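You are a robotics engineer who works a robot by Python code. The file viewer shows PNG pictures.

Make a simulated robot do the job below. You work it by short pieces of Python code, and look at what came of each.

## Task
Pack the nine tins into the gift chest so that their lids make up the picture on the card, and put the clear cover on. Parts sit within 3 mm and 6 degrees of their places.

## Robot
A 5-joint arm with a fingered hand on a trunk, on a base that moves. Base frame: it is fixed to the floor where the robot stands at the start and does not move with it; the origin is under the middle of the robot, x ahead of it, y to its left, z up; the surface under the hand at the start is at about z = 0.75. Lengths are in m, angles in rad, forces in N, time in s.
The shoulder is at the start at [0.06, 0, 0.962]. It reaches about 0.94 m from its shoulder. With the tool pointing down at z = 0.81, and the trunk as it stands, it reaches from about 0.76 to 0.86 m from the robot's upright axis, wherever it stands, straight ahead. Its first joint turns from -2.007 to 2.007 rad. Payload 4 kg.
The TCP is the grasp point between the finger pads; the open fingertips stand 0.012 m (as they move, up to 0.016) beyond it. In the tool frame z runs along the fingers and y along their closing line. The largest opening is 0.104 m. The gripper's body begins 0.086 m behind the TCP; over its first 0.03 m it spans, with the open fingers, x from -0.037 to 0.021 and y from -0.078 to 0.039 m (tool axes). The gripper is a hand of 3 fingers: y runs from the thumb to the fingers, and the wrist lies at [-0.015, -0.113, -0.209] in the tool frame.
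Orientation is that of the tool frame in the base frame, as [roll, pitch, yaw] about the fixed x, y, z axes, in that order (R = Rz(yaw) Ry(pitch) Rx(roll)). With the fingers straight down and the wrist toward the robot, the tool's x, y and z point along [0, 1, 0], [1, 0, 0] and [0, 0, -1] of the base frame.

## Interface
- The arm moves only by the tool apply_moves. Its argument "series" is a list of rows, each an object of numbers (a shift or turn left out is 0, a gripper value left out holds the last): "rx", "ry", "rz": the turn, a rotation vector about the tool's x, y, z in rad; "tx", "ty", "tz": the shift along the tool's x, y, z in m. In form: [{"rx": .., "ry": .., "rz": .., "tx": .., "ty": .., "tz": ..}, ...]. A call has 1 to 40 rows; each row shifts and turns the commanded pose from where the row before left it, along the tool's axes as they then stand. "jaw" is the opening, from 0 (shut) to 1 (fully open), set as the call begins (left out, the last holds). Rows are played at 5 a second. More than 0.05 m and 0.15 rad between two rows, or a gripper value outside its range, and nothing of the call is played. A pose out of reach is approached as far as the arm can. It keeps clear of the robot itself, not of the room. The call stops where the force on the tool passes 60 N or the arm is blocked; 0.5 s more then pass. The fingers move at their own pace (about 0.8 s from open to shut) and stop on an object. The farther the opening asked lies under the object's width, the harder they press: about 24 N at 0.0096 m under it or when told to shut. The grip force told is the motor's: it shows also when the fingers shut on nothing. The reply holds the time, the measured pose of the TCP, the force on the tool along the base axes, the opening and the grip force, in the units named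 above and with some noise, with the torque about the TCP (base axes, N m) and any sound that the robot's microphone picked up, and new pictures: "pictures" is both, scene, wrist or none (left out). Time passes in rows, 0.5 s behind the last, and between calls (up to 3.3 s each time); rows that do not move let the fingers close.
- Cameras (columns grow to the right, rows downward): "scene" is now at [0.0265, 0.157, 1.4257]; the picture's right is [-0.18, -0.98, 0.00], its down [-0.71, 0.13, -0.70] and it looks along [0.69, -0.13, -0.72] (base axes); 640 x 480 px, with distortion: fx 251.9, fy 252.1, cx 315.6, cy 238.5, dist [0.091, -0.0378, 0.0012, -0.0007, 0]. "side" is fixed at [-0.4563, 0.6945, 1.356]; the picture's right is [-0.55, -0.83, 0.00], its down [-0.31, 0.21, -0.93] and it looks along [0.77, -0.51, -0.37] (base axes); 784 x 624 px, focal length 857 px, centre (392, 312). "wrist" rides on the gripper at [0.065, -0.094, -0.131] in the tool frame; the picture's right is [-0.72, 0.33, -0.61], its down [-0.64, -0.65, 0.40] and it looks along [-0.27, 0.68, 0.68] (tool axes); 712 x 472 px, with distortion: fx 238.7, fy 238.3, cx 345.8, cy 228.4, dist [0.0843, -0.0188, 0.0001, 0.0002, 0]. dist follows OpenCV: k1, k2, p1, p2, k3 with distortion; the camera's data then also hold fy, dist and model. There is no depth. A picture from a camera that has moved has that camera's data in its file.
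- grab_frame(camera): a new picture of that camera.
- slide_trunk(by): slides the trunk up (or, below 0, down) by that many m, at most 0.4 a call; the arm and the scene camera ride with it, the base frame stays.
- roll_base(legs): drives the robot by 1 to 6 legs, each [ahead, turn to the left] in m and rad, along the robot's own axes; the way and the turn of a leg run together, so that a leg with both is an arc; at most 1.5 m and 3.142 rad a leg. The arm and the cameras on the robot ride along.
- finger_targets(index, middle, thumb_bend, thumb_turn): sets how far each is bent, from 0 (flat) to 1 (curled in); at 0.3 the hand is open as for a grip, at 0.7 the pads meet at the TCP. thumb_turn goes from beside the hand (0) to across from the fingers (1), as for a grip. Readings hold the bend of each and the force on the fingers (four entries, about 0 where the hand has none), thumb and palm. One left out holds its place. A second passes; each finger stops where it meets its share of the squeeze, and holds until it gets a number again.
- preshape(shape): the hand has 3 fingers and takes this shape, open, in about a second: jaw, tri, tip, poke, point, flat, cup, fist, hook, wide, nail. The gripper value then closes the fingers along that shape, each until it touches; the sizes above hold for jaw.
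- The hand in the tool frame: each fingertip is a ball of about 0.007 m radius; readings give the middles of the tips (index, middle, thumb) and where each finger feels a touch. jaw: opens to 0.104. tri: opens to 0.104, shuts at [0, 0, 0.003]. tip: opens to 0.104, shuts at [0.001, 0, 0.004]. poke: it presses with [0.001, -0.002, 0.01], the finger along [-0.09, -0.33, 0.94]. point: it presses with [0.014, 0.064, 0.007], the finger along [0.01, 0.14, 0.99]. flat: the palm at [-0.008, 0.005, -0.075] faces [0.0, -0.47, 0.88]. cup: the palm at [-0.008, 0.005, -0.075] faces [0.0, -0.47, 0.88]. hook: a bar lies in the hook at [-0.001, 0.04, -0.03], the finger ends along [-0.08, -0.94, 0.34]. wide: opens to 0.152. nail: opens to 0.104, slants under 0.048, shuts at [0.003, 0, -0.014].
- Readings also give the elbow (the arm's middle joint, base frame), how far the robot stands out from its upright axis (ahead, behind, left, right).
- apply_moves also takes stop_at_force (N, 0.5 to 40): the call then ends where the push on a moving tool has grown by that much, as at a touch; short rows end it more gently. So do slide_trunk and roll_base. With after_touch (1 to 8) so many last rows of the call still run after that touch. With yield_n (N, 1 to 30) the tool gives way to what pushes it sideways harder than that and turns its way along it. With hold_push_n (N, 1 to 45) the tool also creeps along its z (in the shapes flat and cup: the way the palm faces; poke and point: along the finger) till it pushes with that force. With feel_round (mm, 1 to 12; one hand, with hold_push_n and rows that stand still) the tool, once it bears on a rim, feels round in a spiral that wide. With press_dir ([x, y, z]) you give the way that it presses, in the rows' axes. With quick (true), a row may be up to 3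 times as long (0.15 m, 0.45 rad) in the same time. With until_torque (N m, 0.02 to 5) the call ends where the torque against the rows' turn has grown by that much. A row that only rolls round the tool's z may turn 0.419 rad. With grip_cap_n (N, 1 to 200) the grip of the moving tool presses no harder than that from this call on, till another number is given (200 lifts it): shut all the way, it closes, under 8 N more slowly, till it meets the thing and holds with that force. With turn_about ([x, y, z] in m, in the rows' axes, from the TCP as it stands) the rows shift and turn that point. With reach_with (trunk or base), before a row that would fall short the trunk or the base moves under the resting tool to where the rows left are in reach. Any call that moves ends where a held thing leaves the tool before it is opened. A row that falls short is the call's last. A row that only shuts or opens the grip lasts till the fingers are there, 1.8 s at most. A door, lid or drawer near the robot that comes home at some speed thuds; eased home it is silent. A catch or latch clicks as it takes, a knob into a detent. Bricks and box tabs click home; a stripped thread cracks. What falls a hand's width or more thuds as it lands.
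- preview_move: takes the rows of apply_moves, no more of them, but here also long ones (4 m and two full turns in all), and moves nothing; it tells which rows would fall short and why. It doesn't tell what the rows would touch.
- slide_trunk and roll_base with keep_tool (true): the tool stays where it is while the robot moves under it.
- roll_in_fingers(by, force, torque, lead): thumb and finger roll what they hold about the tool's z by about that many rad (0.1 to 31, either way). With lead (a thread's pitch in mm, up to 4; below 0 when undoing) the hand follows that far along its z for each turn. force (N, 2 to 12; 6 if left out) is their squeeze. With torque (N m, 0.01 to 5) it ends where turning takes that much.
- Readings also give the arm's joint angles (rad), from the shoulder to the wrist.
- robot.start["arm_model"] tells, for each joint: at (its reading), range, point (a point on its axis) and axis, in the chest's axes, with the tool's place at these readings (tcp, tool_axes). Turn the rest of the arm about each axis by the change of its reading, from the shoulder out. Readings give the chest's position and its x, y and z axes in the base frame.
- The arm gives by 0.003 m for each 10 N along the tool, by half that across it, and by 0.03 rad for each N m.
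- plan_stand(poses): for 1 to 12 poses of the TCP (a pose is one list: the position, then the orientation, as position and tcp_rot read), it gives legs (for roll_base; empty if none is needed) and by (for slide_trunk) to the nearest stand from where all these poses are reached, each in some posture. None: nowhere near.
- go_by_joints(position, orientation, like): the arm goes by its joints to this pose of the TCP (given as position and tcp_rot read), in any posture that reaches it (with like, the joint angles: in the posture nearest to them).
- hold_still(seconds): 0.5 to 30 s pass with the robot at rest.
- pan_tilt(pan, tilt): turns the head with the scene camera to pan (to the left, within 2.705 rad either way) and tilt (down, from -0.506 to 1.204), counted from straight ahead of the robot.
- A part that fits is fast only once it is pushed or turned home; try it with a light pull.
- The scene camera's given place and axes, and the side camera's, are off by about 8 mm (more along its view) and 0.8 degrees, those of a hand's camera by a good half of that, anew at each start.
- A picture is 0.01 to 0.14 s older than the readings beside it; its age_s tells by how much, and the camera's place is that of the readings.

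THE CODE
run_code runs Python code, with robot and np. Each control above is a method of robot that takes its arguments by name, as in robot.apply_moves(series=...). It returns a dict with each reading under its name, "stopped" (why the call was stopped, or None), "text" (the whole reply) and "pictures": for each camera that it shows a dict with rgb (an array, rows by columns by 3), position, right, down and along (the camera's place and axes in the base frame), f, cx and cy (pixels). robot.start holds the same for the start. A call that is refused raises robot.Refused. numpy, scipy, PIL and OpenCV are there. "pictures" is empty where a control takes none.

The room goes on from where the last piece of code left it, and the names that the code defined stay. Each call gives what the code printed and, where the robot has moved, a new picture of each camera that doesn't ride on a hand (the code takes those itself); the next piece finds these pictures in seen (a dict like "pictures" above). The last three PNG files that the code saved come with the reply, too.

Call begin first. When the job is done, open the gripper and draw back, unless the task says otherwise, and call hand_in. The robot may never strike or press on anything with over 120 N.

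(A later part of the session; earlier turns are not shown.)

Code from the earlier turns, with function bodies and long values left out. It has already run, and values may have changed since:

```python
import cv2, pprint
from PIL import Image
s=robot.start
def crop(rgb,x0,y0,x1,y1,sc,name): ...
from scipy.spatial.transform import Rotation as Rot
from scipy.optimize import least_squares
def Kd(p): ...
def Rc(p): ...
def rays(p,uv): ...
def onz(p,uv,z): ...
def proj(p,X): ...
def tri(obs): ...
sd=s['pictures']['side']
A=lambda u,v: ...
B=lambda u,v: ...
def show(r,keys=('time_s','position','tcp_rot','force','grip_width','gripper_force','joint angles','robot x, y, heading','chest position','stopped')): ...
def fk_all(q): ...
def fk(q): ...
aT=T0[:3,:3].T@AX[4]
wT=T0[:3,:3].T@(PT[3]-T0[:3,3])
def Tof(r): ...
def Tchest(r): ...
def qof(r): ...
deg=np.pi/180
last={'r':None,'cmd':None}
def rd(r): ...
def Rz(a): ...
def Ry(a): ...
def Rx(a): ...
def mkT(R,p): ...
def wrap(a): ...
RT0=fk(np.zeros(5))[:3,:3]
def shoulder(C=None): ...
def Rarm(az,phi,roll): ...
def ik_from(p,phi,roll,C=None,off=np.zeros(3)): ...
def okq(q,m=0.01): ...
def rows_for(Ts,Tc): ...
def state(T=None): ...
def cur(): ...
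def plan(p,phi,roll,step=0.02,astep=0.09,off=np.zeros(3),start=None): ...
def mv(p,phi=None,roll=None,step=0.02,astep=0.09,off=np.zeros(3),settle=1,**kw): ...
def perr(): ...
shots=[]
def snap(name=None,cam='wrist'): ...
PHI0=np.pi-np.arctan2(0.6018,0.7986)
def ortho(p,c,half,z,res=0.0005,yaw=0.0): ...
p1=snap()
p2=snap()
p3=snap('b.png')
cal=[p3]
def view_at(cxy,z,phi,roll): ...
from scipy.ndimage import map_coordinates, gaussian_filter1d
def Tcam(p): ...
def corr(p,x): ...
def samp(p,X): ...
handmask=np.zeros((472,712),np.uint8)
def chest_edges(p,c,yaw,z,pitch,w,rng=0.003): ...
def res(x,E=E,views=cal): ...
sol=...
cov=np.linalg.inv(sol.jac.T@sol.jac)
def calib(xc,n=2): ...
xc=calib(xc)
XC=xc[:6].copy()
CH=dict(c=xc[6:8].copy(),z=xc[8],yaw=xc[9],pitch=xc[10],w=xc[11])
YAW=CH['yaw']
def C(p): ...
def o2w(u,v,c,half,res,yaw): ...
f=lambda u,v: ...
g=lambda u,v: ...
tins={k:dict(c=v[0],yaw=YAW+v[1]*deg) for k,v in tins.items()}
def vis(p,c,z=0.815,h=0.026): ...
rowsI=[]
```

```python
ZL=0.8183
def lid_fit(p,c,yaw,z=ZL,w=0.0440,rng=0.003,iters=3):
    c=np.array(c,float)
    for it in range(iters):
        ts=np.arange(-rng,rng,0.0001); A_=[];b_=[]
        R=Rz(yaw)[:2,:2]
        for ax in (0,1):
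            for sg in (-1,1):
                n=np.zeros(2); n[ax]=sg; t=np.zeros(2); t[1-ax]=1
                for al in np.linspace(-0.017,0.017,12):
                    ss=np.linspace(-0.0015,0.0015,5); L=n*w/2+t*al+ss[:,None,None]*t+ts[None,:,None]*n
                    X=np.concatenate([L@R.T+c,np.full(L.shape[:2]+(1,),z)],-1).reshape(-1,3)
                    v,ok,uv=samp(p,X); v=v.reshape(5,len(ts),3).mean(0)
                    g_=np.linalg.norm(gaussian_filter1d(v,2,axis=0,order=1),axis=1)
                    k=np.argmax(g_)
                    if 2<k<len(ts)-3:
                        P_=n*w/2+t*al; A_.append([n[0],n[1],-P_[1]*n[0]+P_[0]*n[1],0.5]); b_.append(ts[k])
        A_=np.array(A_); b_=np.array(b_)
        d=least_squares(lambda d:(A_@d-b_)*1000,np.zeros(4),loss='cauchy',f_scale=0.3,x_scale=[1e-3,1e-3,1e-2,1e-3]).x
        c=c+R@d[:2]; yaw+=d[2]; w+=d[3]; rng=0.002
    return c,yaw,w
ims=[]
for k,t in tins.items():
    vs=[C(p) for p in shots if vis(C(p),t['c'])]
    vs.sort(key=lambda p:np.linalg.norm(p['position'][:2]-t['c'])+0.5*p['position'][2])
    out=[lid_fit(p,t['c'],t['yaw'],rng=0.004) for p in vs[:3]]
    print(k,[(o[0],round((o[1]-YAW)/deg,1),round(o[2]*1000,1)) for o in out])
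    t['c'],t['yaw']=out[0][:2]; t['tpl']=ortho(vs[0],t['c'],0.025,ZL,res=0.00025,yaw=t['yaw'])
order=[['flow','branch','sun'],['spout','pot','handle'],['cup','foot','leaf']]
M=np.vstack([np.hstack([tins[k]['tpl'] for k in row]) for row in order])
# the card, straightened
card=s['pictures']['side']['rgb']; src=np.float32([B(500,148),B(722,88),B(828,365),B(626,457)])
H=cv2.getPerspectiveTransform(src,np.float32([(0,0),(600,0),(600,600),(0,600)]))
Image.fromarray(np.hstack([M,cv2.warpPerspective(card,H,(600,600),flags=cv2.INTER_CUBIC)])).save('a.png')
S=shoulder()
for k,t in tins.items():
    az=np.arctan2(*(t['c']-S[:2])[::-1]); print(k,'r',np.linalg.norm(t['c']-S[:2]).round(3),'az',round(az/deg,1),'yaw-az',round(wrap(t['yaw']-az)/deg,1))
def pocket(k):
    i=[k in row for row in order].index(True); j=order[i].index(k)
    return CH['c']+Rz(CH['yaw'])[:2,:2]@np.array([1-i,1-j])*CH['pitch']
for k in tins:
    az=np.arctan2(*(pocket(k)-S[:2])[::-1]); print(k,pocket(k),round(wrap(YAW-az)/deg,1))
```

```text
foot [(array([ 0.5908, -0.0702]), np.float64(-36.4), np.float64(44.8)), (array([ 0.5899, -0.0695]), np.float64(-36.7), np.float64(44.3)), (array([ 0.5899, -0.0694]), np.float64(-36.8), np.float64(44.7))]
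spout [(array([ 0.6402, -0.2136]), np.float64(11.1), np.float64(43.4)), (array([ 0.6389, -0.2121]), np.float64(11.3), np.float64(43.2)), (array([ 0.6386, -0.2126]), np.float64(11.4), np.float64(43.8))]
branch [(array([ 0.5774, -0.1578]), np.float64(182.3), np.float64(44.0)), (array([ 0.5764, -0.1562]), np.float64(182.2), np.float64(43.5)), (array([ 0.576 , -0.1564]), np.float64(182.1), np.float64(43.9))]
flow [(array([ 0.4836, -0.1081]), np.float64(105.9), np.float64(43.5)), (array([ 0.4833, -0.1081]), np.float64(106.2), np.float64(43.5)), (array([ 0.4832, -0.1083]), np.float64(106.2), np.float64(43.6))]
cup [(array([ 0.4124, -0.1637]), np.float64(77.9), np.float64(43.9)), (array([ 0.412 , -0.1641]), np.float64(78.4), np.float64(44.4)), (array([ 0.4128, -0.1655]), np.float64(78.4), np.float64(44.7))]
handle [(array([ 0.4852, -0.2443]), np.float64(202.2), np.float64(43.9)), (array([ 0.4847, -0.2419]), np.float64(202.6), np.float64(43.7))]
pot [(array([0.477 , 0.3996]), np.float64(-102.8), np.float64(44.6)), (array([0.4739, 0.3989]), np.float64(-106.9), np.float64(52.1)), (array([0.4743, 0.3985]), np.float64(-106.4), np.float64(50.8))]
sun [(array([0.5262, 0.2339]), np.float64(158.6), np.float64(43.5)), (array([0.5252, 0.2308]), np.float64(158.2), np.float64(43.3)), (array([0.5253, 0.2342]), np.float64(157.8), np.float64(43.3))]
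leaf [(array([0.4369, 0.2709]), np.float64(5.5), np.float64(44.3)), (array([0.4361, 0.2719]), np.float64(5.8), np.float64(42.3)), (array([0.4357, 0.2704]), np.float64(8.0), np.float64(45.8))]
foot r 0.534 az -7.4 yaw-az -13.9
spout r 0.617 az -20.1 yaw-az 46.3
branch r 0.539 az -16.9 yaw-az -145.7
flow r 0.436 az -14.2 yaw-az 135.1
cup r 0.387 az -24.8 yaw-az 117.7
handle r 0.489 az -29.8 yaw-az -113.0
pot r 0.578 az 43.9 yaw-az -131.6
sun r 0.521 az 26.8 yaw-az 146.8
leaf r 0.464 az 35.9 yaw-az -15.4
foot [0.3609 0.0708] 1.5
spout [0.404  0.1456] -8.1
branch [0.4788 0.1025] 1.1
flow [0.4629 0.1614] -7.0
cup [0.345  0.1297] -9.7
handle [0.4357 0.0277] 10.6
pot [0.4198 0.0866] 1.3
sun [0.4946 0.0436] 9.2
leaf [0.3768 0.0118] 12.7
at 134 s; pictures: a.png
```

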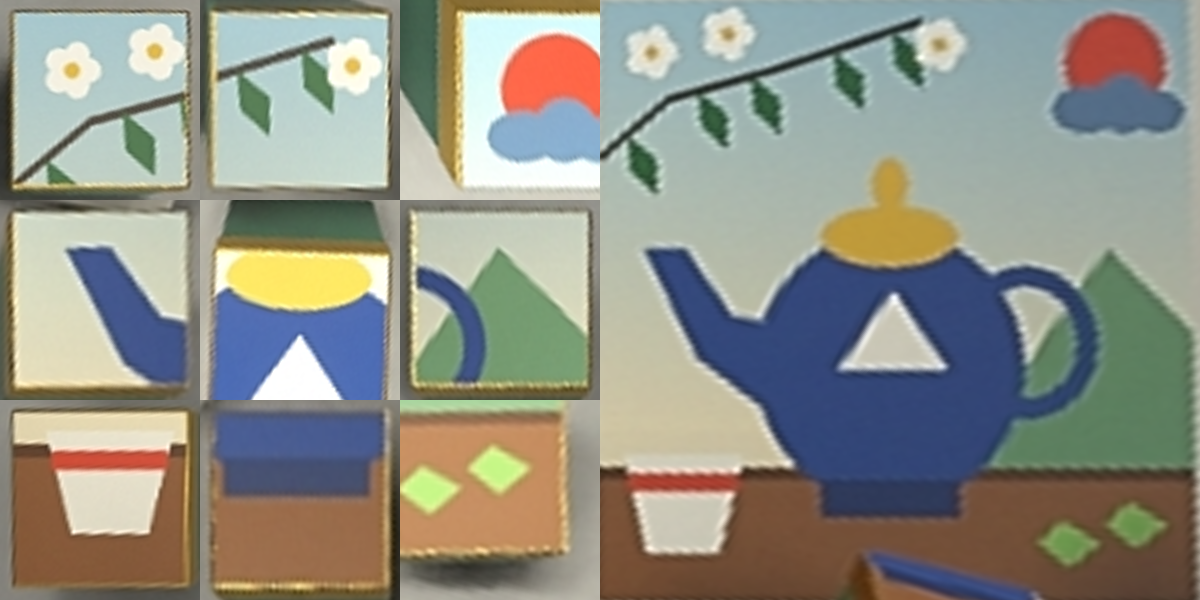

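```python
for k,(du,dv) in {'sun':(0,-0.010),'pot':(-0.009,0),'leaf':(0.009,0.006)}.items():
    t=tins[k]; t['c']=t['c']+Rz(t['yaw'])[:2,:2]@np.array([du,dv])
    vs=[C(p) for p in shots if vis(C(p),t['c'])]
    vs.sort(key=lambda p:np.linalg.norm(p['position'][:2]-t['c'])+0.5*p['position'][2])
    out=[lid_fit(p,t['c'],t['yaw'],rng=0.004) for p in vs[:3]]
    print(k,[(o[0],round((o[1]-YAW)/deg,1),round(o[2]*1000,1)) for o in out])
    t['c'],t['yaw']=out[0][:2]; t['tpl']=ortho(vs[0],t['c'],0.025,ZL,res=0.00025,yaw=t['yaw'])
Image.fromarray(np.vstack([np.hstack([tins[k]['tpl'] for k in row]) for row in order])).save('a.png')
mv([0.45,0.05,0.98],np.pi-0.2,0)
r=mv([0.30,0.40,1.03],np.pi,-0.25); show(r)
def handview(sc=0.0003):
    p=robot.grab_frame(camera='side')['pictures']['side']; T=Tof(last['r'])
    ys=np.arange(0.12,-0.16,-sc); zs=np.arange(-0.2,0.04,sc); Y,Z=np.meshgrid(ys,zs)
    X=np.stack([0*Y,Y,Z],-1).reshape(-1,3)@T[:3,:3].T+T[:3,3]; uv=proj(p,X).reshape(Y.shape+(2,)).astype(np.float32)
    im=cv2.remap(p['rgb'],uv[...,0],uv[...,1],cv2.INTER_CUBIC); im=(255*(im/255.)**0.6).astype(np.uint8)
    for f_ in last['r']['fingertips']: cv2.circle(im,(int((0.12-f_[1])/sc),int((f_[2]+0.2)/sc)),int(0.007/sc),(255,0,0),1)
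    for y in np.arange(-0.16,0.121,0.02):
        for z in np.arange(-0.2,0.041,0.02): cv2.circle(im,(int((0.12-y)/sc),int((z+0.2)/sc)),2,(255,255,0),-1)
    return im
r=rd(robot.apply_moves(series=[dict(tx=0.)]*5,jaw=0.45)); print(r['fingertips'],r['grip_width'])
Image.fromarray(handview()).save('b.png'); print(Tof(r)[:3,0], (np.array(r['position'])-sd['position'])/np.linalg.norm(np.array(r['position'])-sd['position']))
p=snap('c.png')
```

```text
sun [(array([0.5252, 0.2461]), np.float64(158.0), np.float64(43.3)), (array([0.5275, 0.2458]), np.float64(158.0), np.float64(43.6)), (array([0.5269, 0.2459]), np.float64(158.1), np.float64(43.3))]
pot [(array([0.4765, 0.4097]), np.float64(-105.0), np.float64(44.4)), (array([0.4784, 0.408 ]), np.float64(-105.4), np.float64(42.8)), (array([0.4773, 0.4079]), np.float64(-105.1), np.float64(45.1))]
leaf [(array([0.4411, 0.2794]), np.float64(6.0), np.float64(44.3)), (array([0.4426, 0.2794]), np.float64(6.8), np.float64(43.5)), (array([0.4424, 0.2794]), np.float64(6.4), np.float64(44.6))]
time_s=140.3; position=[0.2992, 0.4027, 1.0325]; tcp_rot=[-2.494, -0.001, 2.845]; force=[0.2, -0.5, -0.7]; grip_width=0.1017; gripper_force=0.1; joint angles=[-1.023, 0.632, 0.0, 1.731, 0.0, 0.78, -0.251]; robot x, y, heading=[0.0026, -0.0038, -0.0]; chest position=[0.0013, -0.0012, 1.2409]; stopped=None
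[[0.0059, 0.03, 0.0039], [-0.0116, 0.0299, 0.0042], [-0.0008, -0.032, 0.003]] 0.0477
[-0.9563  0.2923  0.    ] [ 0.8662 -0.3347 -0.371 ]
at 143 s; pictures: scene, side, a.png, b.png, c.png
```

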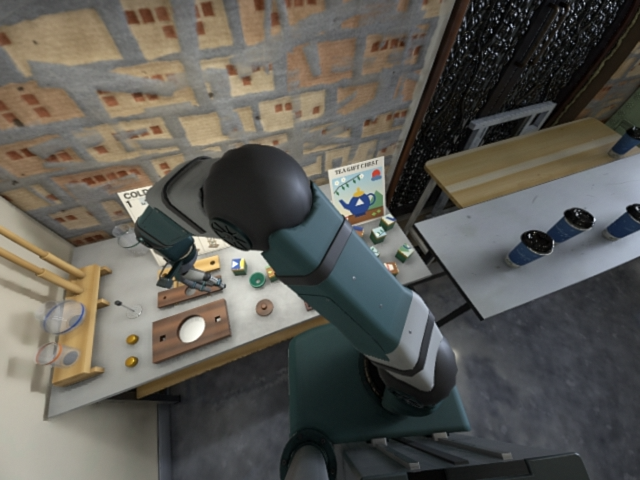

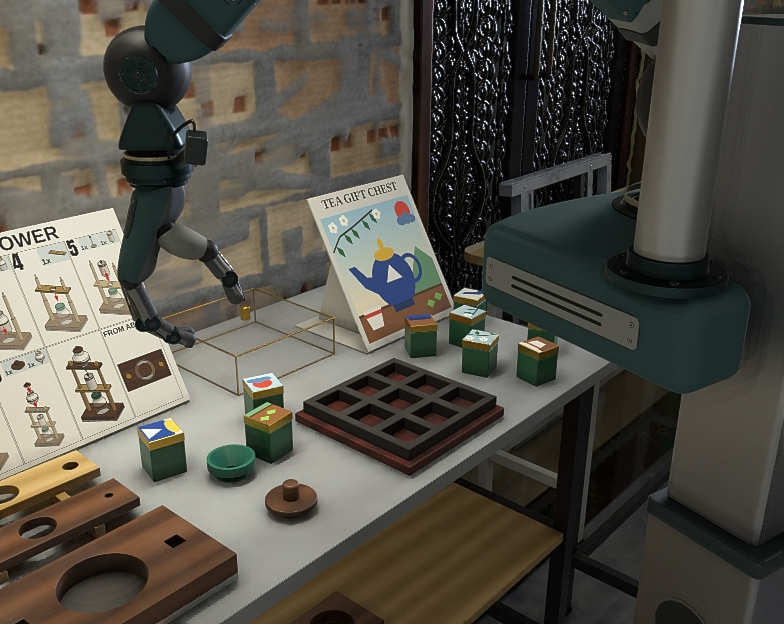

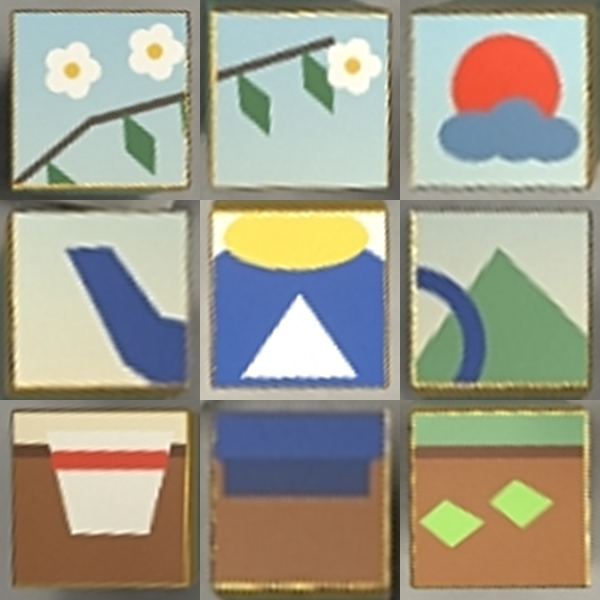

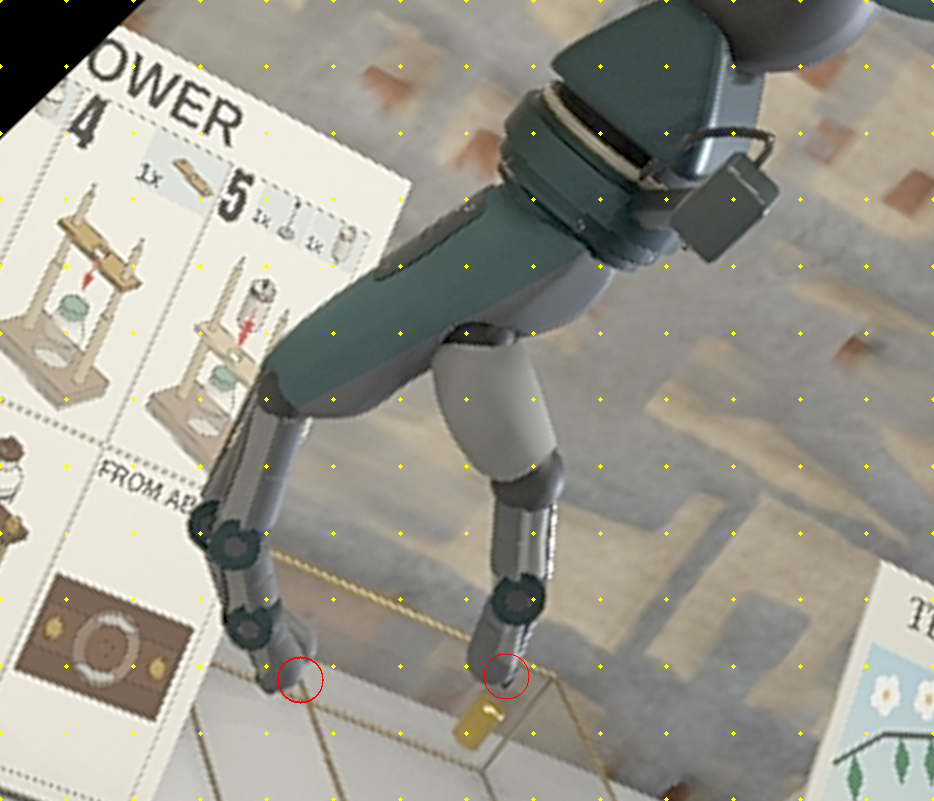

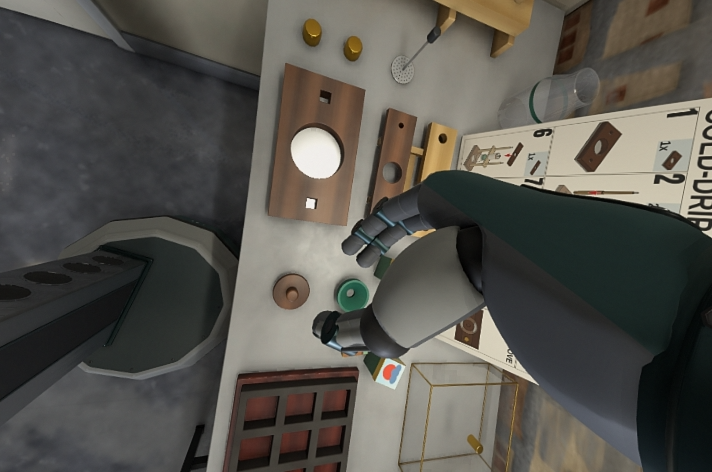

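```python
lib=r'''
GOFF=np.array([-0.002,-0.0007,0.0035])
R00=np.array([[0,1,0],[1,0,0],[0,0,-1.]])
def pr_of(T):
    "phi, roll, off-plane error of a tool pose"
    S=shoulder(); w=T[:3,3]+T[:3,:3]@wT; az=np.arctan2(w[1]-S[1],w[0]-S[0])
    a=Rz(-az)@T[:3,:3]@aT; phi=np.arctan2(a[0],a[2])%(2*np.pi)
    M=Ry(-phi)@Rz(-az)@T[:3,:3]@RT0.T
    return phi,np.arctan2(M[1,0]-M[0,1],M[0,0]+M[1,1]),np.arcsin(a[1])
from scipy.optimize import brentq
def solve1(f,lo,hi,n=60):
    xs=np.linspace(lo,hi,n+1); v=[f(x) for x in xs]; sol=[brentq(f,xs[i],xs[i+1]) for i in range(n) if v[i]*v[i+1]<=0 and abs(v[i]-v[i+1])<0.5]
    return min(sol,key=abs) if sol else None
def grasp(g,yf,alpha):
    "grip centre g, closing bearing yf, lean alpha -> T, theta"
    def Tg(th):
        R=Rz(yf)@Rx(th)@Ry(alpha)@R00; return mkT(R,np.array(g)-R@GOFF)
    th=solve1(lambda t:pr_of(Tg(t))[2],-1.1,1.1)
    return (None,None) if th is None else (Tg(th),th)
def mvT(T,dz=0,**kw):
    phi,roll,e=pr_of(T); return mv(T[:3,3]+[0,0,dz],phi,roll,**kw)
def sync():
    T=Tof(last['r']); phi,roll,e=pr_of(T); last['cmd']=(T[:3,3].copy(),phi,roll); return e
def Tnow():
    return ik_from(*cur())[1]
def setdown(G,c,yaw,ax=0):
    "tin pose in tool G; wanted place c (lid centre, 3d), yaw; tilt about horizontal axis at bearing ax -> T, tilt"
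    def Tt(e):
        R=Rot.from_rotvec(e*np.array([np.cos(ax),np.sin(ax),0])).as_matrix()@Rz(yaw); return mkT(R,c)@np.linalg.inv(G)
    e=solve1(lambda t:pr_of(Tt(t))[2],-0.7,0.7)
    return (None,None) if e is None else (Tt(e),e)
def azof(c): S=shoulder(); return np.arctan2(c[1]-S[1],c[0]-S[0])
def dyaw(k): return wrap(YAW-azof(pocket(k)))
'''
exec(lib); open('lib3.py','w').write(lib)
for k,t in tins.items():
    for f_ in range(4):
        yf=t['yaw']+f_*np.pi/2; al=20*deg
        T,th=grasp([*t['c'],ZL-0.017],yf,al)
        if T is None: continue
        phi,roll,_=pr_of(T); G=np.linalg.inv(T)@mkT(Rz(t['yaw']),[*t['c'],ZL]); y2=azof(t['c'])+dyaw(k)
        T2,e=setdown(G,[*t['c'],ZL],y2,ax=y2); ph2,ro2,_=pr_of(T2)
        print(f"{k:7s} f{f_} bearing(table) {wrap(yf-YAW)/deg:6.0f} th {th/deg:5.0f} phi {phi/deg:4.0f} roll {roll/deg:5.0f} ok {okq(ik_from(T[:3,3],phi,roll)[0])} -> tilt {e/deg:5.1f} bearing {wrap(y2+f_*np.pi/2-YAW)/deg:5.0f} phi {ph2/deg:4.0f} roll {ro2/deg:5.0f} ok {okq(ik_from(T2[:3,3],ph2,ro2)[0])}")
r=mv([0.42,0.05,1.15],np.pi,0); p=snap()
cc=Rz(YAW)[:2,:2]@np.array([0.6,0.0]); im=ortho(C(p),cc,(0.32,0.46),0.78,res=0.0007,yaw=YAW).copy()
for u in np.arange(0.3,0.91,0.1):
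    for v in np.arange(-0.4,0.41,0.1):
        x_,y_=int((0.46-v)/0.0007),int((0.92-u)/0.0007); cv2.circle(im,(x_,y_),2,(255,0,0),-1); cv2.putText(im,f'{u:.1f},{v:.1f}',(x_+3,y_-3),0,0.35,(255,0,0))
Image.fromarray(im).save('a.png')
```

```text
foot    f0 bearing(table)    -36 th     4 phi  163 roll    12 ok True -> tilt  -4.5 bearing   -21 phi  163 roll    -3 ok True
foot    f2 bearing(table)    144 th     5 phi  198 roll  -163 ok True -> tilt   5.2 bearing   159 phi  197 roll   180 ok False
spout   f0 bearing(table)     11 th   -18 phi  156 roll   -47 ok True -> tilt  19.7 bearing   -43 phi  163 roll     7 ok True
spout   f1 bearing(table)    101 th    19 phi  205 roll  -130 ok False -> tilt -21.5 bearing    47 phi  199 roll   -73 ok False
spout   f2 bearing(table)   -169 th   -20 phi  206 roll   129 ok False -> tilt -22.9 bearing   137 phi  197 roll  -170 ok True
spout   f3 bearing(table)    -79 th    15 phi  157 roll    43 ok True -> tilt  18.9 bearing  -133 phi  166 roll   100 ok True
branch  f0 bearing(table)   -178 th   -13 phi  201 roll   142 ok True -> tilt  12.0 bearing   -31 phi  163 roll    -2 ok True
branch  f1 bearing(table)    -88 th    23 phi  152 roll    55 ok True -> tilt -19.1 bearing    59 phi  202 roll   -81 ok True
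branch  f2 bearing(table)      2 th   -12 phi  160 roll   -35 ok True -> tilt -11.5 bearing   149 phi  197 roll   180 ok False
branch  f3 bearing(table)     92 th    32 phi  216 roll  -115 ok False -> tilt  17.2 bearing  -121 phi  150 roll    95 ok True
flow    f0 bearing(table)    106 th    21 phi  207 roll  -127 ok True -> tilt -20.0 bearing   -36 phi  163 roll     4 ok True
flow    f1 bearing(table)   -164 th   -20 phi  206 roll   129 ok True -> tilt -14.1 bearing    54 phi  161 roll   -84 ok True
flow    f2 bearing(table)    -74 th    15 phi  157 roll    42 ok True -> tilt  11.9 bearing   144 phi  197 roll  -170 ok True
flow    f3 bearing(table)     16 th   -16 phi  157 roll   -45 ok True -> tilt  17.0 bearing  -126 phi  196 roll    88 ok True
Traceback (most recent call last):
  File "code15", line 43, in <module>
    T2,e=setdown(G,[*t['c'],ZL],y2,ax=y2); ph2,ro2,_=pr_of(T2)
                                                     ~~~~~^^^^
TypeError: 'NoneType' object is not subscriptable
at 143 s; pictures: none, as the robot has not moved
```

```python
def options(k,al,c2=None):
    t=tins[k]; c2=t['c'] if c2 is None else c2
    for f_ in range(4):
        yf=t['yaw']+f_*np.pi/2
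        T,th=grasp([*t['c'],ZL-0.017],yf,al)
        if T is None: continue
        phi,roll,_=pr_of(T); G=np.linalg.inv(T)@mkT(Rz(t['yaw']),[*t['c'],ZL]); y2=azof(c2)+dyaw(k)
        T2,e=setdown(G,[*c2,ZL],y2,ax=y2)
        if T2 is None: continue
        ph2,ro2,_=pr_of(T2)
        print(f"{k:7s} f{f_} bearing {wrap(yf-YAW)/deg:5.0f} th {th/deg:4.0f} phi {phi/deg:4.0f} roll {roll/deg:5.0f} {okq(ik_from(T[:3,3],phi,roll)[0])} -> tilt {e/deg:5.1f} bearing {wrap(y2+f_*np.pi/2-YAW)/deg:5.0f} phi {ph2/deg:4.0f} roll {ro2/deg:5.0f} {okq(ik_from(T2[:3,3],ph2,ro2)[0])}")
for k in tins: options(k,25*deg)
r=mv([0.42,0.05,1.12],np.pi,0); p=snap()
cc=Rz(YAW)[:2,:2]@np.array([0.6,0.0]); im=ortho(C(p),cc,(0.32,0.46),0.78,res=0.0007,yaw=YAW).copy()
for u in np.arange(0.3,0.91,0.1):
    for v in np.arange(-0.4,0.41,0.1):
        x_,y_=int((0.46-v)/0.0007),int((0.92-u)/0.0007); cv2.circle(im,(x_,y_),2,(255,0,0),-1); cv2.putText(im,f'{u:.1f},{v:.1f}',(x_+3,y_-3),0,0.35,(255,0,0))
Image.fromarray(im).save('a.png')
for k,t in tins.items(): print(k,t['c']@Rz(YAW)[:2,:2])
```

```text
foot    f0 bearing   -36 th    3 phi  168 roll    12 True -> tilt  -3.1 bearing   -21 phi  168 roll    -3 True
foot    f1 bearing    54 th  -42 phi  136 roll   -77 True -> tilt -14.1 bearing    69 phi  139 roll   -98 True
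foot    f2 bearing   144 th    4 phi  193 roll  -163 True -> tilt   3.6 bearing   159 phi  192 roll   180 False
spout   f0 bearing    11 th  -12 phi  163 roll   -46 True -> tilt  13.6 bearing   -43 phi  168 roll     7 True
spout   f1 bearing   101 th   13 phi  198 roll  -131 False -> tilt -14.8 bearing    47 phi  193 roll   -76 False
spout   f2 bearing  -169 th  -14 phi  198 roll   130 True -> tilt -15.8 bearing   137 phi  192 roll  -170 True
spout   f3 bearing   -79 th   10 phi  164 roll    42 True -> tilt  13.1 bearing  -133 phi  170 roll    97 True
branch  f0 bearing  -178 th   -9 phi  195 roll   144 True -> tilt   8.3 bearing   -31 phi  168 roll    -2 True
branch  f1 bearing   -88 th   16 phi  160 roll    53 True -> tilt -13.1 bearing    59 phi  195 roll   -84 True
branch  f2 bearing     2 th   -8 phi  166 roll   -34 True -> tilt  -8.0 bearing   149 phi  192 roll   180 False
branch  f3 bearing    92 th   22 phi  205 roll  -118 True -> tilt  11.0 bearing  -121 phi  159 roll    90 True
flow    f0 bearing   106 th   15 phi  199 roll  -129 True -> tilt -13.7 bearing   -36 phi  168 roll     4 True
flow    f1 bearing  -164 th  -14 phi  198 roll   131 True -> tilt  -9.6 bearing    54 phi  166 roll   -81 True
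flow    f2 bearing   -74 th   10 phi  164 roll    41 True -> tilt   8.3 bearing   144 phi  192 roll  -170 True
flow    f3 bearing    16 th  -11 phi  164 roll   -44 True -> tilt  11.8 bearing  -126 phi  191 roll    90 True
cup     f0 bearing    78 th   32 phi  214 roll  -108 True -> tilt -30.8 bearing   -50 phi  168 roll     6 True
cup     f1 bearing   168 th   -7 phi  194 roll   150 True -> tilt -10.4 bearing    40 phi  173 roll   -77 True
cup     f2 bearing  -102 th   19 phi  158 roll    58 True -> tilt  15.7 bearing   130 phi  192 roll  -166 True
cup     f3 bearing   -12 th   -6 phi  167 roll   -28 True -> tilt  11.6 bearing  -140 phi  186 roll    93 True
handle  f0 bearing  -158 th  -38 phi  220 roll   105 True -> tilt  35.8 bearing   -34 phi  168 roll   -10 True
handle  f1 bearing   -68 th    4 phi  167 roll    20 True -> tilt -11.5 bearing    56 phi  184 roll   -96 True
handle  f2 bearing    22 th  -25 phi  152 roll   -66 True -> tilt -23.0 bearing   146 phi  192 roll   169 True
handle  f3 bearing   112 th    6 phi  193 roll  -153 True -> tilt  10.5 bearing  -124 phi  174 roll    76 True
pot     f0 bearing  -105 th  -13 phi  198 roll   131 True -> tilt  12.9 bearing    31 phi  168 roll    -2 True
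pot     f1 bearing   -15 th   11 phi  164 roll    42 True -> tilt -12.6 bearing   121 phi  190 roll   -86 True
pot     f2 bearing    75 th  -12 phi  163 roll   -45 True -> tilt -11.6 bearing  -149 phi  192 roll   180 False
pot     f3 bearing   165 th   14 phi  198 roll  -130 True -> tilt  11.2 bearing   -59 phi  166 roll    88 True
sun     f0 bearing   158 th   10 phi  195 roll  -140 True -> tilt -12.0 bearing    22 phi  168 roll   -10 True
sun     f1 bearing  -112 th  -20 phi  203 roll   120 True -> tilt -14.6 bearing   112 phi  161 roll  -100 True
sun     f2 bearing   -22 th    7 phi  166 roll    32 True -> tilt   9.2 bearing  -158 phi  192 roll   172 False
sun     f3 bearing    68 th  -16 phi  160 roll   -54 True -> tilt  16.2 bearing   -68 phi  196 roll    73 True
leaf    f0 bearing     6 th    3 phi  168 roll    13 True -> tilt  -5.7 bearing    34 phi  168 roll   -14 True
leaf    f1 bearing    96 th  -37 phi  141 roll   -75 True -> tilt -21.3 bearing   124 phi  143 roll  -110 True
leaf    f2 bearing  -174 th    4 phi  193 roll  -161 True -> tilt   6.6 bearing  -146 phi  192 roll   168 True
foot [ 0.5523 -0.2213]
spout [ 0.5627 -0.3727]
branch [ 0.5166 -0.3024]
flow [ 0.4389 -0.2301]
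cup [ 0.3557 -0.2652]
handle [ 0.4051 -0.362 ]
pot [0.5666 0.2718]
sun [0.5711 0.1012]
leaf [0.4986 0.1552]
at 148 s; pictures: scene, side, a.png
```

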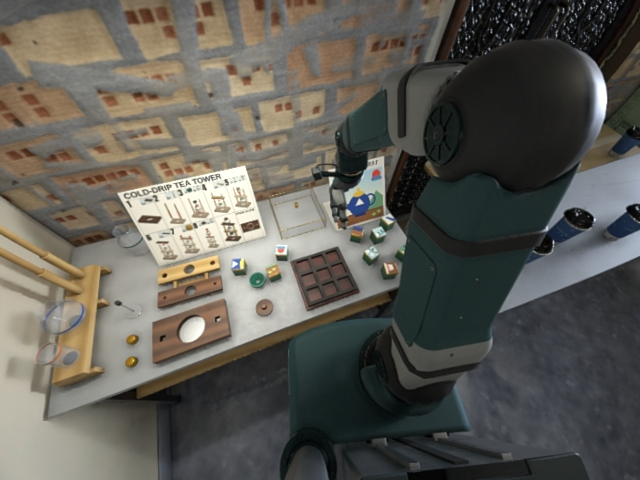

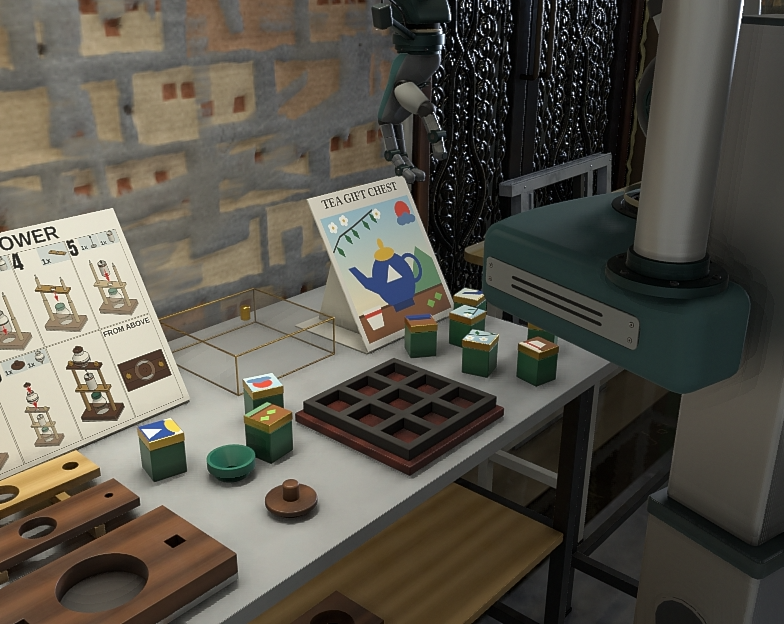

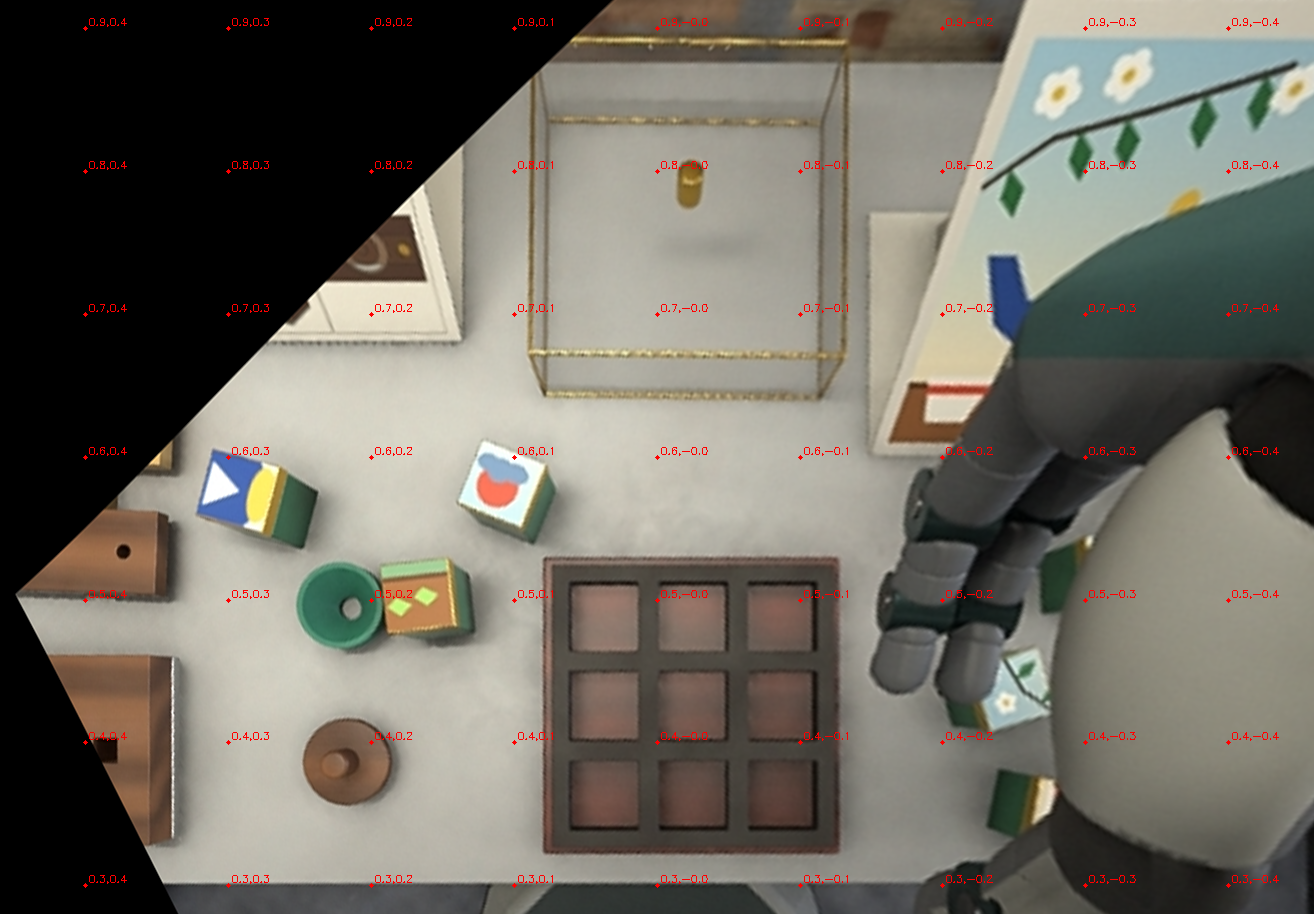

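```python
lib=r'''
ZT=0.760; TW=0.0447
def uv2(u,v): return Rz(YAW)[:2,:2]@np.array([u,v])
def seg(a,b,ra,rb,n=4): return [(*(np.array(a)+(np.array(b)-a)*t),ra+(rb-ra)*t) for t in np.linspace(0,1,n)]
def hand_spheres(w):
    dy=w/2+0.007-0.031; S=[]
    for x in (0.006,-0.011):
        P=[(x,0.033,-0.08),(x,0.047+0.5*dy,-0.036),(x,0.042+0.85*dy,-0.012),(x,0.0305+dy,0.004)]; R=[0.011,0.0095,0.0085,0.0072]
        for i in range(3): S+=seg(P[i],P[i+1],R[i],R[i+1],5)
    P=[(0,-0.027,-0.09),(0,-0.040-0.5*dy,-0.056),(0,-0.038-0.8*dy,-0.02),(-0.001,-0.0315-dy,0.003)]; R=[0.019,0.012,0.0095,0.0075]
    for i in range(3): S+=seg(P[i],P[i+1],R[i],R[i+1],5)
    for x in (0.005,-0.02): S+=seg((x,0.02,-0.09),(x,-0.04,-0.125),0.019,0.026)
    S+=seg((-0.015,-0.055,-0.135),tuple(wT),0.04,0.05)+[(0.065,-0.094,-0.135,0.03)]
    return np.array(S)
def bx(c,z0,z1,hx,hy,yaw): return (mkT(Rz(yaw),[c[0],c[1],(z0+z1)/2]),np.array([hx,hy,(z1-z0)/2]))
def slab(u0,z0,u1,z1,v0,v1):
    a=np.arctan2(z1-z0,u1-u0); R=Rz(YAW)@Ry(-a); c=np.r_[uv2((u0+u1)/2,(v0+v1)/2),(z0+z1)/2]
    return (mkT(R,c),np.array([np.hypot(u1-u0,z1-z0)/2,abs(v1-v0)/2,0.004]))
OB={'table':bx(uv2(0.6,0.2),0.7,ZT,0.31,0.64,YAW),'chest':bx(CH['c'],ZT,CH['z'],0.098,0.098,YAW),'chestbase':bx(CH['c'],ZT,0.777,0.11,0.11,YAW),
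'cover':bx(uv2(0.755,-0.02),ZT,0.826,0.104,0.104,YAW),'knob':bx(uv2(0.755,-0.02),0.82,0.85,0.01,0.01,YAW),'card':slab(0.622,0.76,0.765,0.998,-0.16,-0.415),'card2':slab(0.695,0.76,0.85,1.03,0.14,0.56),
'funnel':bx(uv2(0.497,0.222),ZT,0.79,0.029,0.029,YAW),'brown':bx(uv2(0.388,0.218),ZT,0.795,0.03,0.03,YAW),'planks':bx(uv2(0.48,0.47),ZT,0.80,0.17,0.13,YAW),'wall':bx(uv2(1.0,0),0,2,0.09,2,YAW)}
def obst(skip=()):
    O={k:v for k,v in OB.items() if k not in skip}
    for k,t in tins.items():
        if k not in skip: O[k]=bx(t['c'],ZT,t.get('z',ZL),TW/2,TW/2,t['yaw'])
    return O
def clear(T,w,skip=(),G=None,n=3):
    S=hand_spheres(w); X=S[:,:3]@T[:3,:3].T+T[:3,3]; r=S[:,3]
    phi,roll,_=pr_of(T); q,_=ik_from(T[:3,3],phi,roll); Cc=Tchest(last['r']); pts=fk_all(np.nan_to_num(q))[1]@Cc[:3,:3].T+Cc[:3,3]
    A=np.array(seg(pts[2],pts[3],0.07,0.05,8)); X=np.r_[X,A[:,:3]]; r=np.r_[r,A[:,3]]
    out=[]
    for k,(B,h) in obst(skip).items():
        XX,rr=X,r
        if G is not None and k!='table':
            Tt=T@G; Pp=np.array([[a*TW/2,b*TW/2,-c*(ZL-ZT)] for a in(-1,-.5,0,.5,1) for b in(-1,-.5,0,.5,1) for c in(0,.25,.5,.75,1)])
            XX=np.r_[X,Pp@Tt[:3,:3].T+Tt[:3,3]]; rr=np.r_[r,np.zeros(len(Pp))]
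        L=np.abs((XX-B[:3,3])@B[:3,:3])-h; d=np.linalg.norm(np.maximum(L,0),axis=1)+np.minimum(L.max(1),0)-rr
        out.append((round(float(d.min())*1000,1),k))
    return sorted(out)[:n]
def Ttin(k): t=tins[k]; return mkT(Rz(t['yaw']),[*t['c'],t.get('z',ZL)])
def occl(p,X,T=None,w=None):
    "points hidden by the hand"
    r=p['r']; T=Tof(r); S=hand_spheres(r['grip_width']); Cs=S[:,:3]@T[:3,:3].T+T[:3,3]
    o=p['position']; d=X-o; Ld=np.linalg.norm(d,axis=1); d=d/Ld[:,None]; hid=np.zeros(len(X),bool)
    for c,rr in zip(Cs[:-5],S[:-5,3]):
        t=np.clip(d@(c-o),0,Ld); hid|=np.linalg.norm(o+d*t[:,None]-c,axis=1)<rr+0.0025
    return hid
def wire(p,Tt,name=None,sc=6,half=70,H=None):
    H=ZL-ZT if H is None else H
    c=proj(p,(Tt@[0,0,-0.015,1])[:3])[0]; x0,y0=c[0]-half,c[1]-half
    im=cv2.warpAffine(p['rgb'],np.array([[sc,0,-x0*sc],[0,sc,-y0*sc]],float),(2*half*sc,2*half*sc),flags=cv2.INTER_CUBIC); im=(255*(im/255.)**0.75).astype(np.uint8)
    Cn=[(1,1),(1,-1),(-1,-1),(-1,1)]
    for i in range(4):
        a,b=np.array(Cn[i])*TW/2,np.array(Cn[(i+1)%4])*TW/2
        for P0,P1,col in (([*a,0],[*b,0],(255,0,0)),([*a,-H],[*b,-H],(255,0,255)),([*a,0],[*a,-H],(0,255,255))):
            for uv in proj(p,np.linspace(P0,P1,12)@Tt[:3,:3].T+Tt[:3,3]): cv2.circle(im,(int(round((uv[0]-x0)*sc)),int(round((uv[1]-y0)*sc))),1,col,-1)
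    if name: Image.fromarray(im).save(name)
    return im
def tpl_fit(p,k,Tt,dof=3,blurs=(2.0,1.0,0.5),lim=0.0208):
    "photometric fit of the lid picture"
    g=np.arange(-lim,lim+1e-6,0.0008); A_,B_=[a.ravel() for a in np.meshgrid(g,g,indexing='ij')]; L=np.c_[A_,B_,0*A_]
    mmpx=np.linalg.norm(Tt[:3,3]-p['position'])/p['f']*1000
    for bl in blurs:
        tp=cv2.GaussianBlur(tins[k]['tpl'].astype(np.float32),(0,0),bl/0.25); im=cv2.GaussianBlur(p['rgb'].astype(np.float32),(0,0),max(bl/mmpx,0.3))
        tv=np.stack([map_coordinates(tp[...,c],[(0.025-A_)/0.00025-.5,(0.025-B_)/0.00025-.5],order=1) for c in range(3)],-1)
        X=L@Tt[:3,:3].T+Tt[:3,3]; uv=proj(p,X); m=~occl(p,X)&(uv[:,0]>1)&(uv[:,0]<710)&(uv[:,1]>1)&(uv[:,1]<470)&(np.maximum(abs(A_),abs(B_))<0.0218-bl*0.0012)
        def D(x): return mkT(Rz(x[2]),[x[0],x[1],0]) if dof==3 else mkT(Rot.from_rotvec([x[4],x[5],x[2]]).as_matrix(),[x[0],x[1],x[3]])
        def f(x):
            Tq=Tt@D(x); uv=proj(p,L[m]@Tq[:3,:3].T+Tq[:3,3]); out=[]
            for c in range(3):
                v=map_coordinates(im[...,c],[uv[:,1],uv[:,0]],order=1,mode='nearest'); M=np.c_[v,np.ones(m.sum()),A_[m],B_[m]]
                out.append(M@np.linalg.lstsq(M,tv[m,c],rcond=None)[0]-tv[m,c])
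            return np.concatenate(out)
        scl=np.array([1e-3,1e-3,0.04,1e-3,0.04,0.04])[:dof]
        so=least_squares(lambda y:f((y-1)*scl),np.ones(dof),loss='soft_l1',f_scale=6,diff_step=0.05,max_nfev=25); Tt=Tt@D((so.x-1)*scl)
    return Tt,float(np.mean(abs(so.fun))),float(m.mean())
def find(p,k,c0,y0,z=ZL,rad=0.02,ang=25):
    "coarse search, then fit"
    res_=0.001; tp=cv2.resize(tins[k]['tpl'],(50,50),interpolation=cv2.INTER_AREA)[3:47,3:47]; best=(-2,)
    for a in np.arange(-ang,ang+1,3)*deg:
        im=ortho(p,c0,0.022+rad+1e-6,z,res=res_,yaw=y0+a); m=cv2.matchTemplate(im,tp,cv2.TM_CCOEFF_NORMED); _,v,_,loc=cv2.minMaxLoc(m)
        if v>best[0]: best=(v,o2w(loc[0]+21.5,loc[1]+21.5,c0,0.022+rad,res_,y0+a),y0+a)
    Tt,e,fr=tpl_fit(p,k,mkT(Rz(best[2]),[*best[1],z]))
    return Tt,best[0],e,fr
def yawof(T): return np.arctan2(T[1,0]-T[0,1],T[0,0]+T[1,1])
'''
exec(lib); open('lib4.py','w').write(lib)
ims=[]
for k,p in (('cup',shots[0]),('foot',p2),('leaf',p3)):
    Tt,v,e,fr=find(C(p),k,tins[k]['c'],tins[k]['yaw']); print(k,Tt[:3,3],(yawof(Tt)-YAW)/deg,v,e,fr,tins[k]['c'])
    ims.append(wire(C(p),Tt,sc=5,half=50))
Image.fromarray(np.hstack(ims)).save('a.png')
for k,fs in (('cup',(1,3)),('flow',(0,1,2,3)),('foot',(0,)),('leaf',(0,2))):
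  for f_ in fs:
    t=tins[k]; T,th=grasp([*t['c'],ZL-0.019],t['yaw']+f_*np.pi/2,25*deg); print(k,f_,clear(T,0.064,n=4))
```

```text
cup [ 0.4135 -0.1651  0.8183] 78.33122910238285 0.8634600043296814 9.282497649760844 0.5411178355286579 [ 0.4124 -0.1637]
foot [ 0.5899 -0.0694  0.8183] -36.35478478352208 0.9602634310722351 2.0067733239560557 1.0 [ 0.5908 -0.0702]
leaf [0.4512 0.2625 0.8183] -6.617741959590208 0.25138768553733826 13.927855019977947 0.781060875756497 [0.4411 0.2794]
cup 1 [(3.8, 'cup'), (14.3, 'table'), (31.1, 'flow'), (55.8, 'handle')]
cup 3 [(2.5, 'flow'), (3.8, 'cup'), (14.3, 'table'), (37.5, 'handle')]
flow 0 [(3.7, 'flow'), (13.4, 'table'), (34.6, 'chestbase'), (36.0, 'chest')]
flow 1 [(-8.9, 'cup'), (3.6, 'flow'), (13.7, 'table'), (39.7, 'foot')]
flow 2 [(3.8, 'flow'), (13.7, 'table'), (22.7, 'branch'), (36.0, 'handle')]
flow 3 [(3.6, 'flow'), (11.3, 'foot'), (13.8, 'table'), (17.7, 'cup')]
foot 0 [(3.8, 'foot'), (14.7, 'table'), (24.4, 'card'), (41.3, 'branch')]
leaf 0 [(3.8, 'leaf'), (12.7, 'sun'), (14.7, 'table'), (19.0, 'funnel')]
leaf 2 [(3.8, 'leaf'), (14.5, 'table'), (27.0, 'funnel'), (28.2, 'brown')]
at 148 s; pictures: a.png
```

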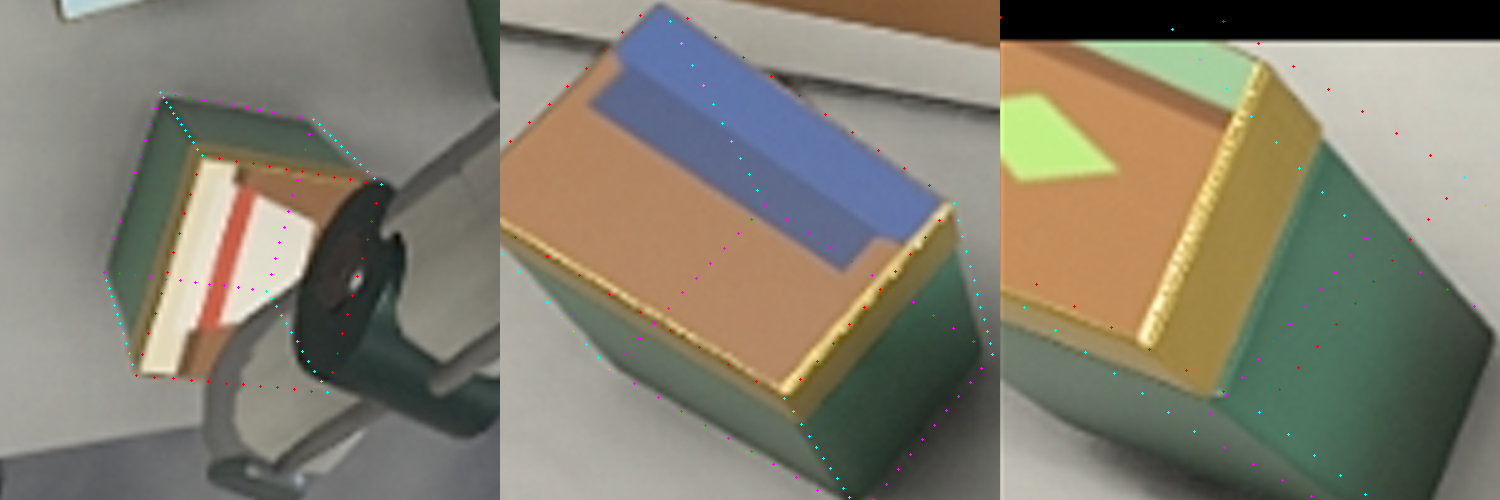

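```python
lib=r'''
SAFE=0.93
def travel(T,dz,z=None):
    "go up, across, and down to dz above pose T"
    p,ph,ro=cur(); phi,roll,_=pr_of(T); tgt=T[:3,3]+[0,0,dz]; z=max(SAFE if z is None else z,tgt[2])
    if p[2]<z-0.004: mv([p[0],p[1],z],settle=0)
    r=mv([tgt[0],tgt[1],z],phi,roll,step=0.025,astep=0.12,settle=0)
    if z>tgt[2]+1e-4: r=mv(tgt)
    return r
def setjaw(w,n=4,**kw): return rd(robot.apply_moves(series=[dict(tx=0.)]*n,jaw=float(np.clip(w/0.104,0,1)),**kw))
def locate(k,upd=True,rad=0.015,ang=15):
    p=C(snap()); t=tins[k]; Tt,v,e,fr=find(p,k,t['c'],t['yaw'],z=t.get('z',ZL),rad=rad,ang=ang)
    print(f"{k}: at {Tt[:2,3]} moved {(Tt[:2,3]-t['c'])*1000} yaw {wrap(yawof(Tt)-YAW)/deg:.1f} ({wrap(yawof(Tt)-t['yaw'])/deg:+.1f}) match {v:.2f} res {e:.1f} seen {fr:.2f}")
    if upd: t['c'],t['yaw']=Tt[:2,3].copy(),yawof(Tt)
    return p,Tt
def gpose(k,f_,al,top=0.007):
    t=tins[k]; d=top+(TW/2+0.007)*np.tan(al)
    return grasp([*t['c'],ZL-d],t['yaw']+f_*np.pi/2,al)
def rep(r): print({k:r[k] for k in ('time_s','position','force','grip_width','gripper_force','finger forces','fingertips','stopped')})
'''
exec(lib); open('lib5.py','w').write(lib)
k,f_,al='flow',2,25*deg
T,th=gpose(k,f_,al); print(clear(T,0.066))
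setjaw(0.066); r=travel(T,0.06); print(perr())
p,Tt=locate(k); a=wire(p,Tt,sc=5,half=60); print(sync()/deg)
T,th=gpose(k,f_,al)
mvT(T,dz=0.045); r=mvT(T,step=0.006,stop_at_force=4); rep(r); print(perr())
p,Tt=locate(k,upd=False); b=wire(p,Ttin(k),sc=5,half=60)
Image.fromarray(np.hstack([a,b])).save('a.png'); Image.fromarray(p['rgb']).save('b.png')
```

```text
[(4.3, 'flow'), (11.6, 'table'), (22.6, 'branch')]
(array([1.2916, 1.2898, 0.6968]), array([-0.0335, -0.0134,  0.2133]))
flow: at [ 0.4837 -0.109 ] moved [ 0.1711 -0.897 ] yaw 105.7 (-0.2) match 0.88 res 7.8 seen 0.99
0.05055218270194584
{'time_s': 156.8, 'position': [0.4854, -0.1093, 0.8017], 'force': [-0.1, 0.0, 0.0], 'grip_width': 0.0648, 'gripper_force': 0.0, 'finger forces': [0.0, 0.0, 0.0, 0.0, 0.0, 0.0], 'fingertips': [[0.006, 0.0403, 0.0034], [-0.0119, 0.0403, 0.0037], [0.0002, -0.0414, 0.0023]], 'stopped': None}
(array([-0.6757,  0.7935,  0.8964]), array([-0.0873, -0.0286, -0.1075]))
flow: at [ 0.4838 -0.1091] moved [ 0.001  -0.0909] yaw 105.9 (+0.1) match 0.59 res 10.2 seen 0.85
at 157 s; pictures: scene, side, a.png, b.png
```

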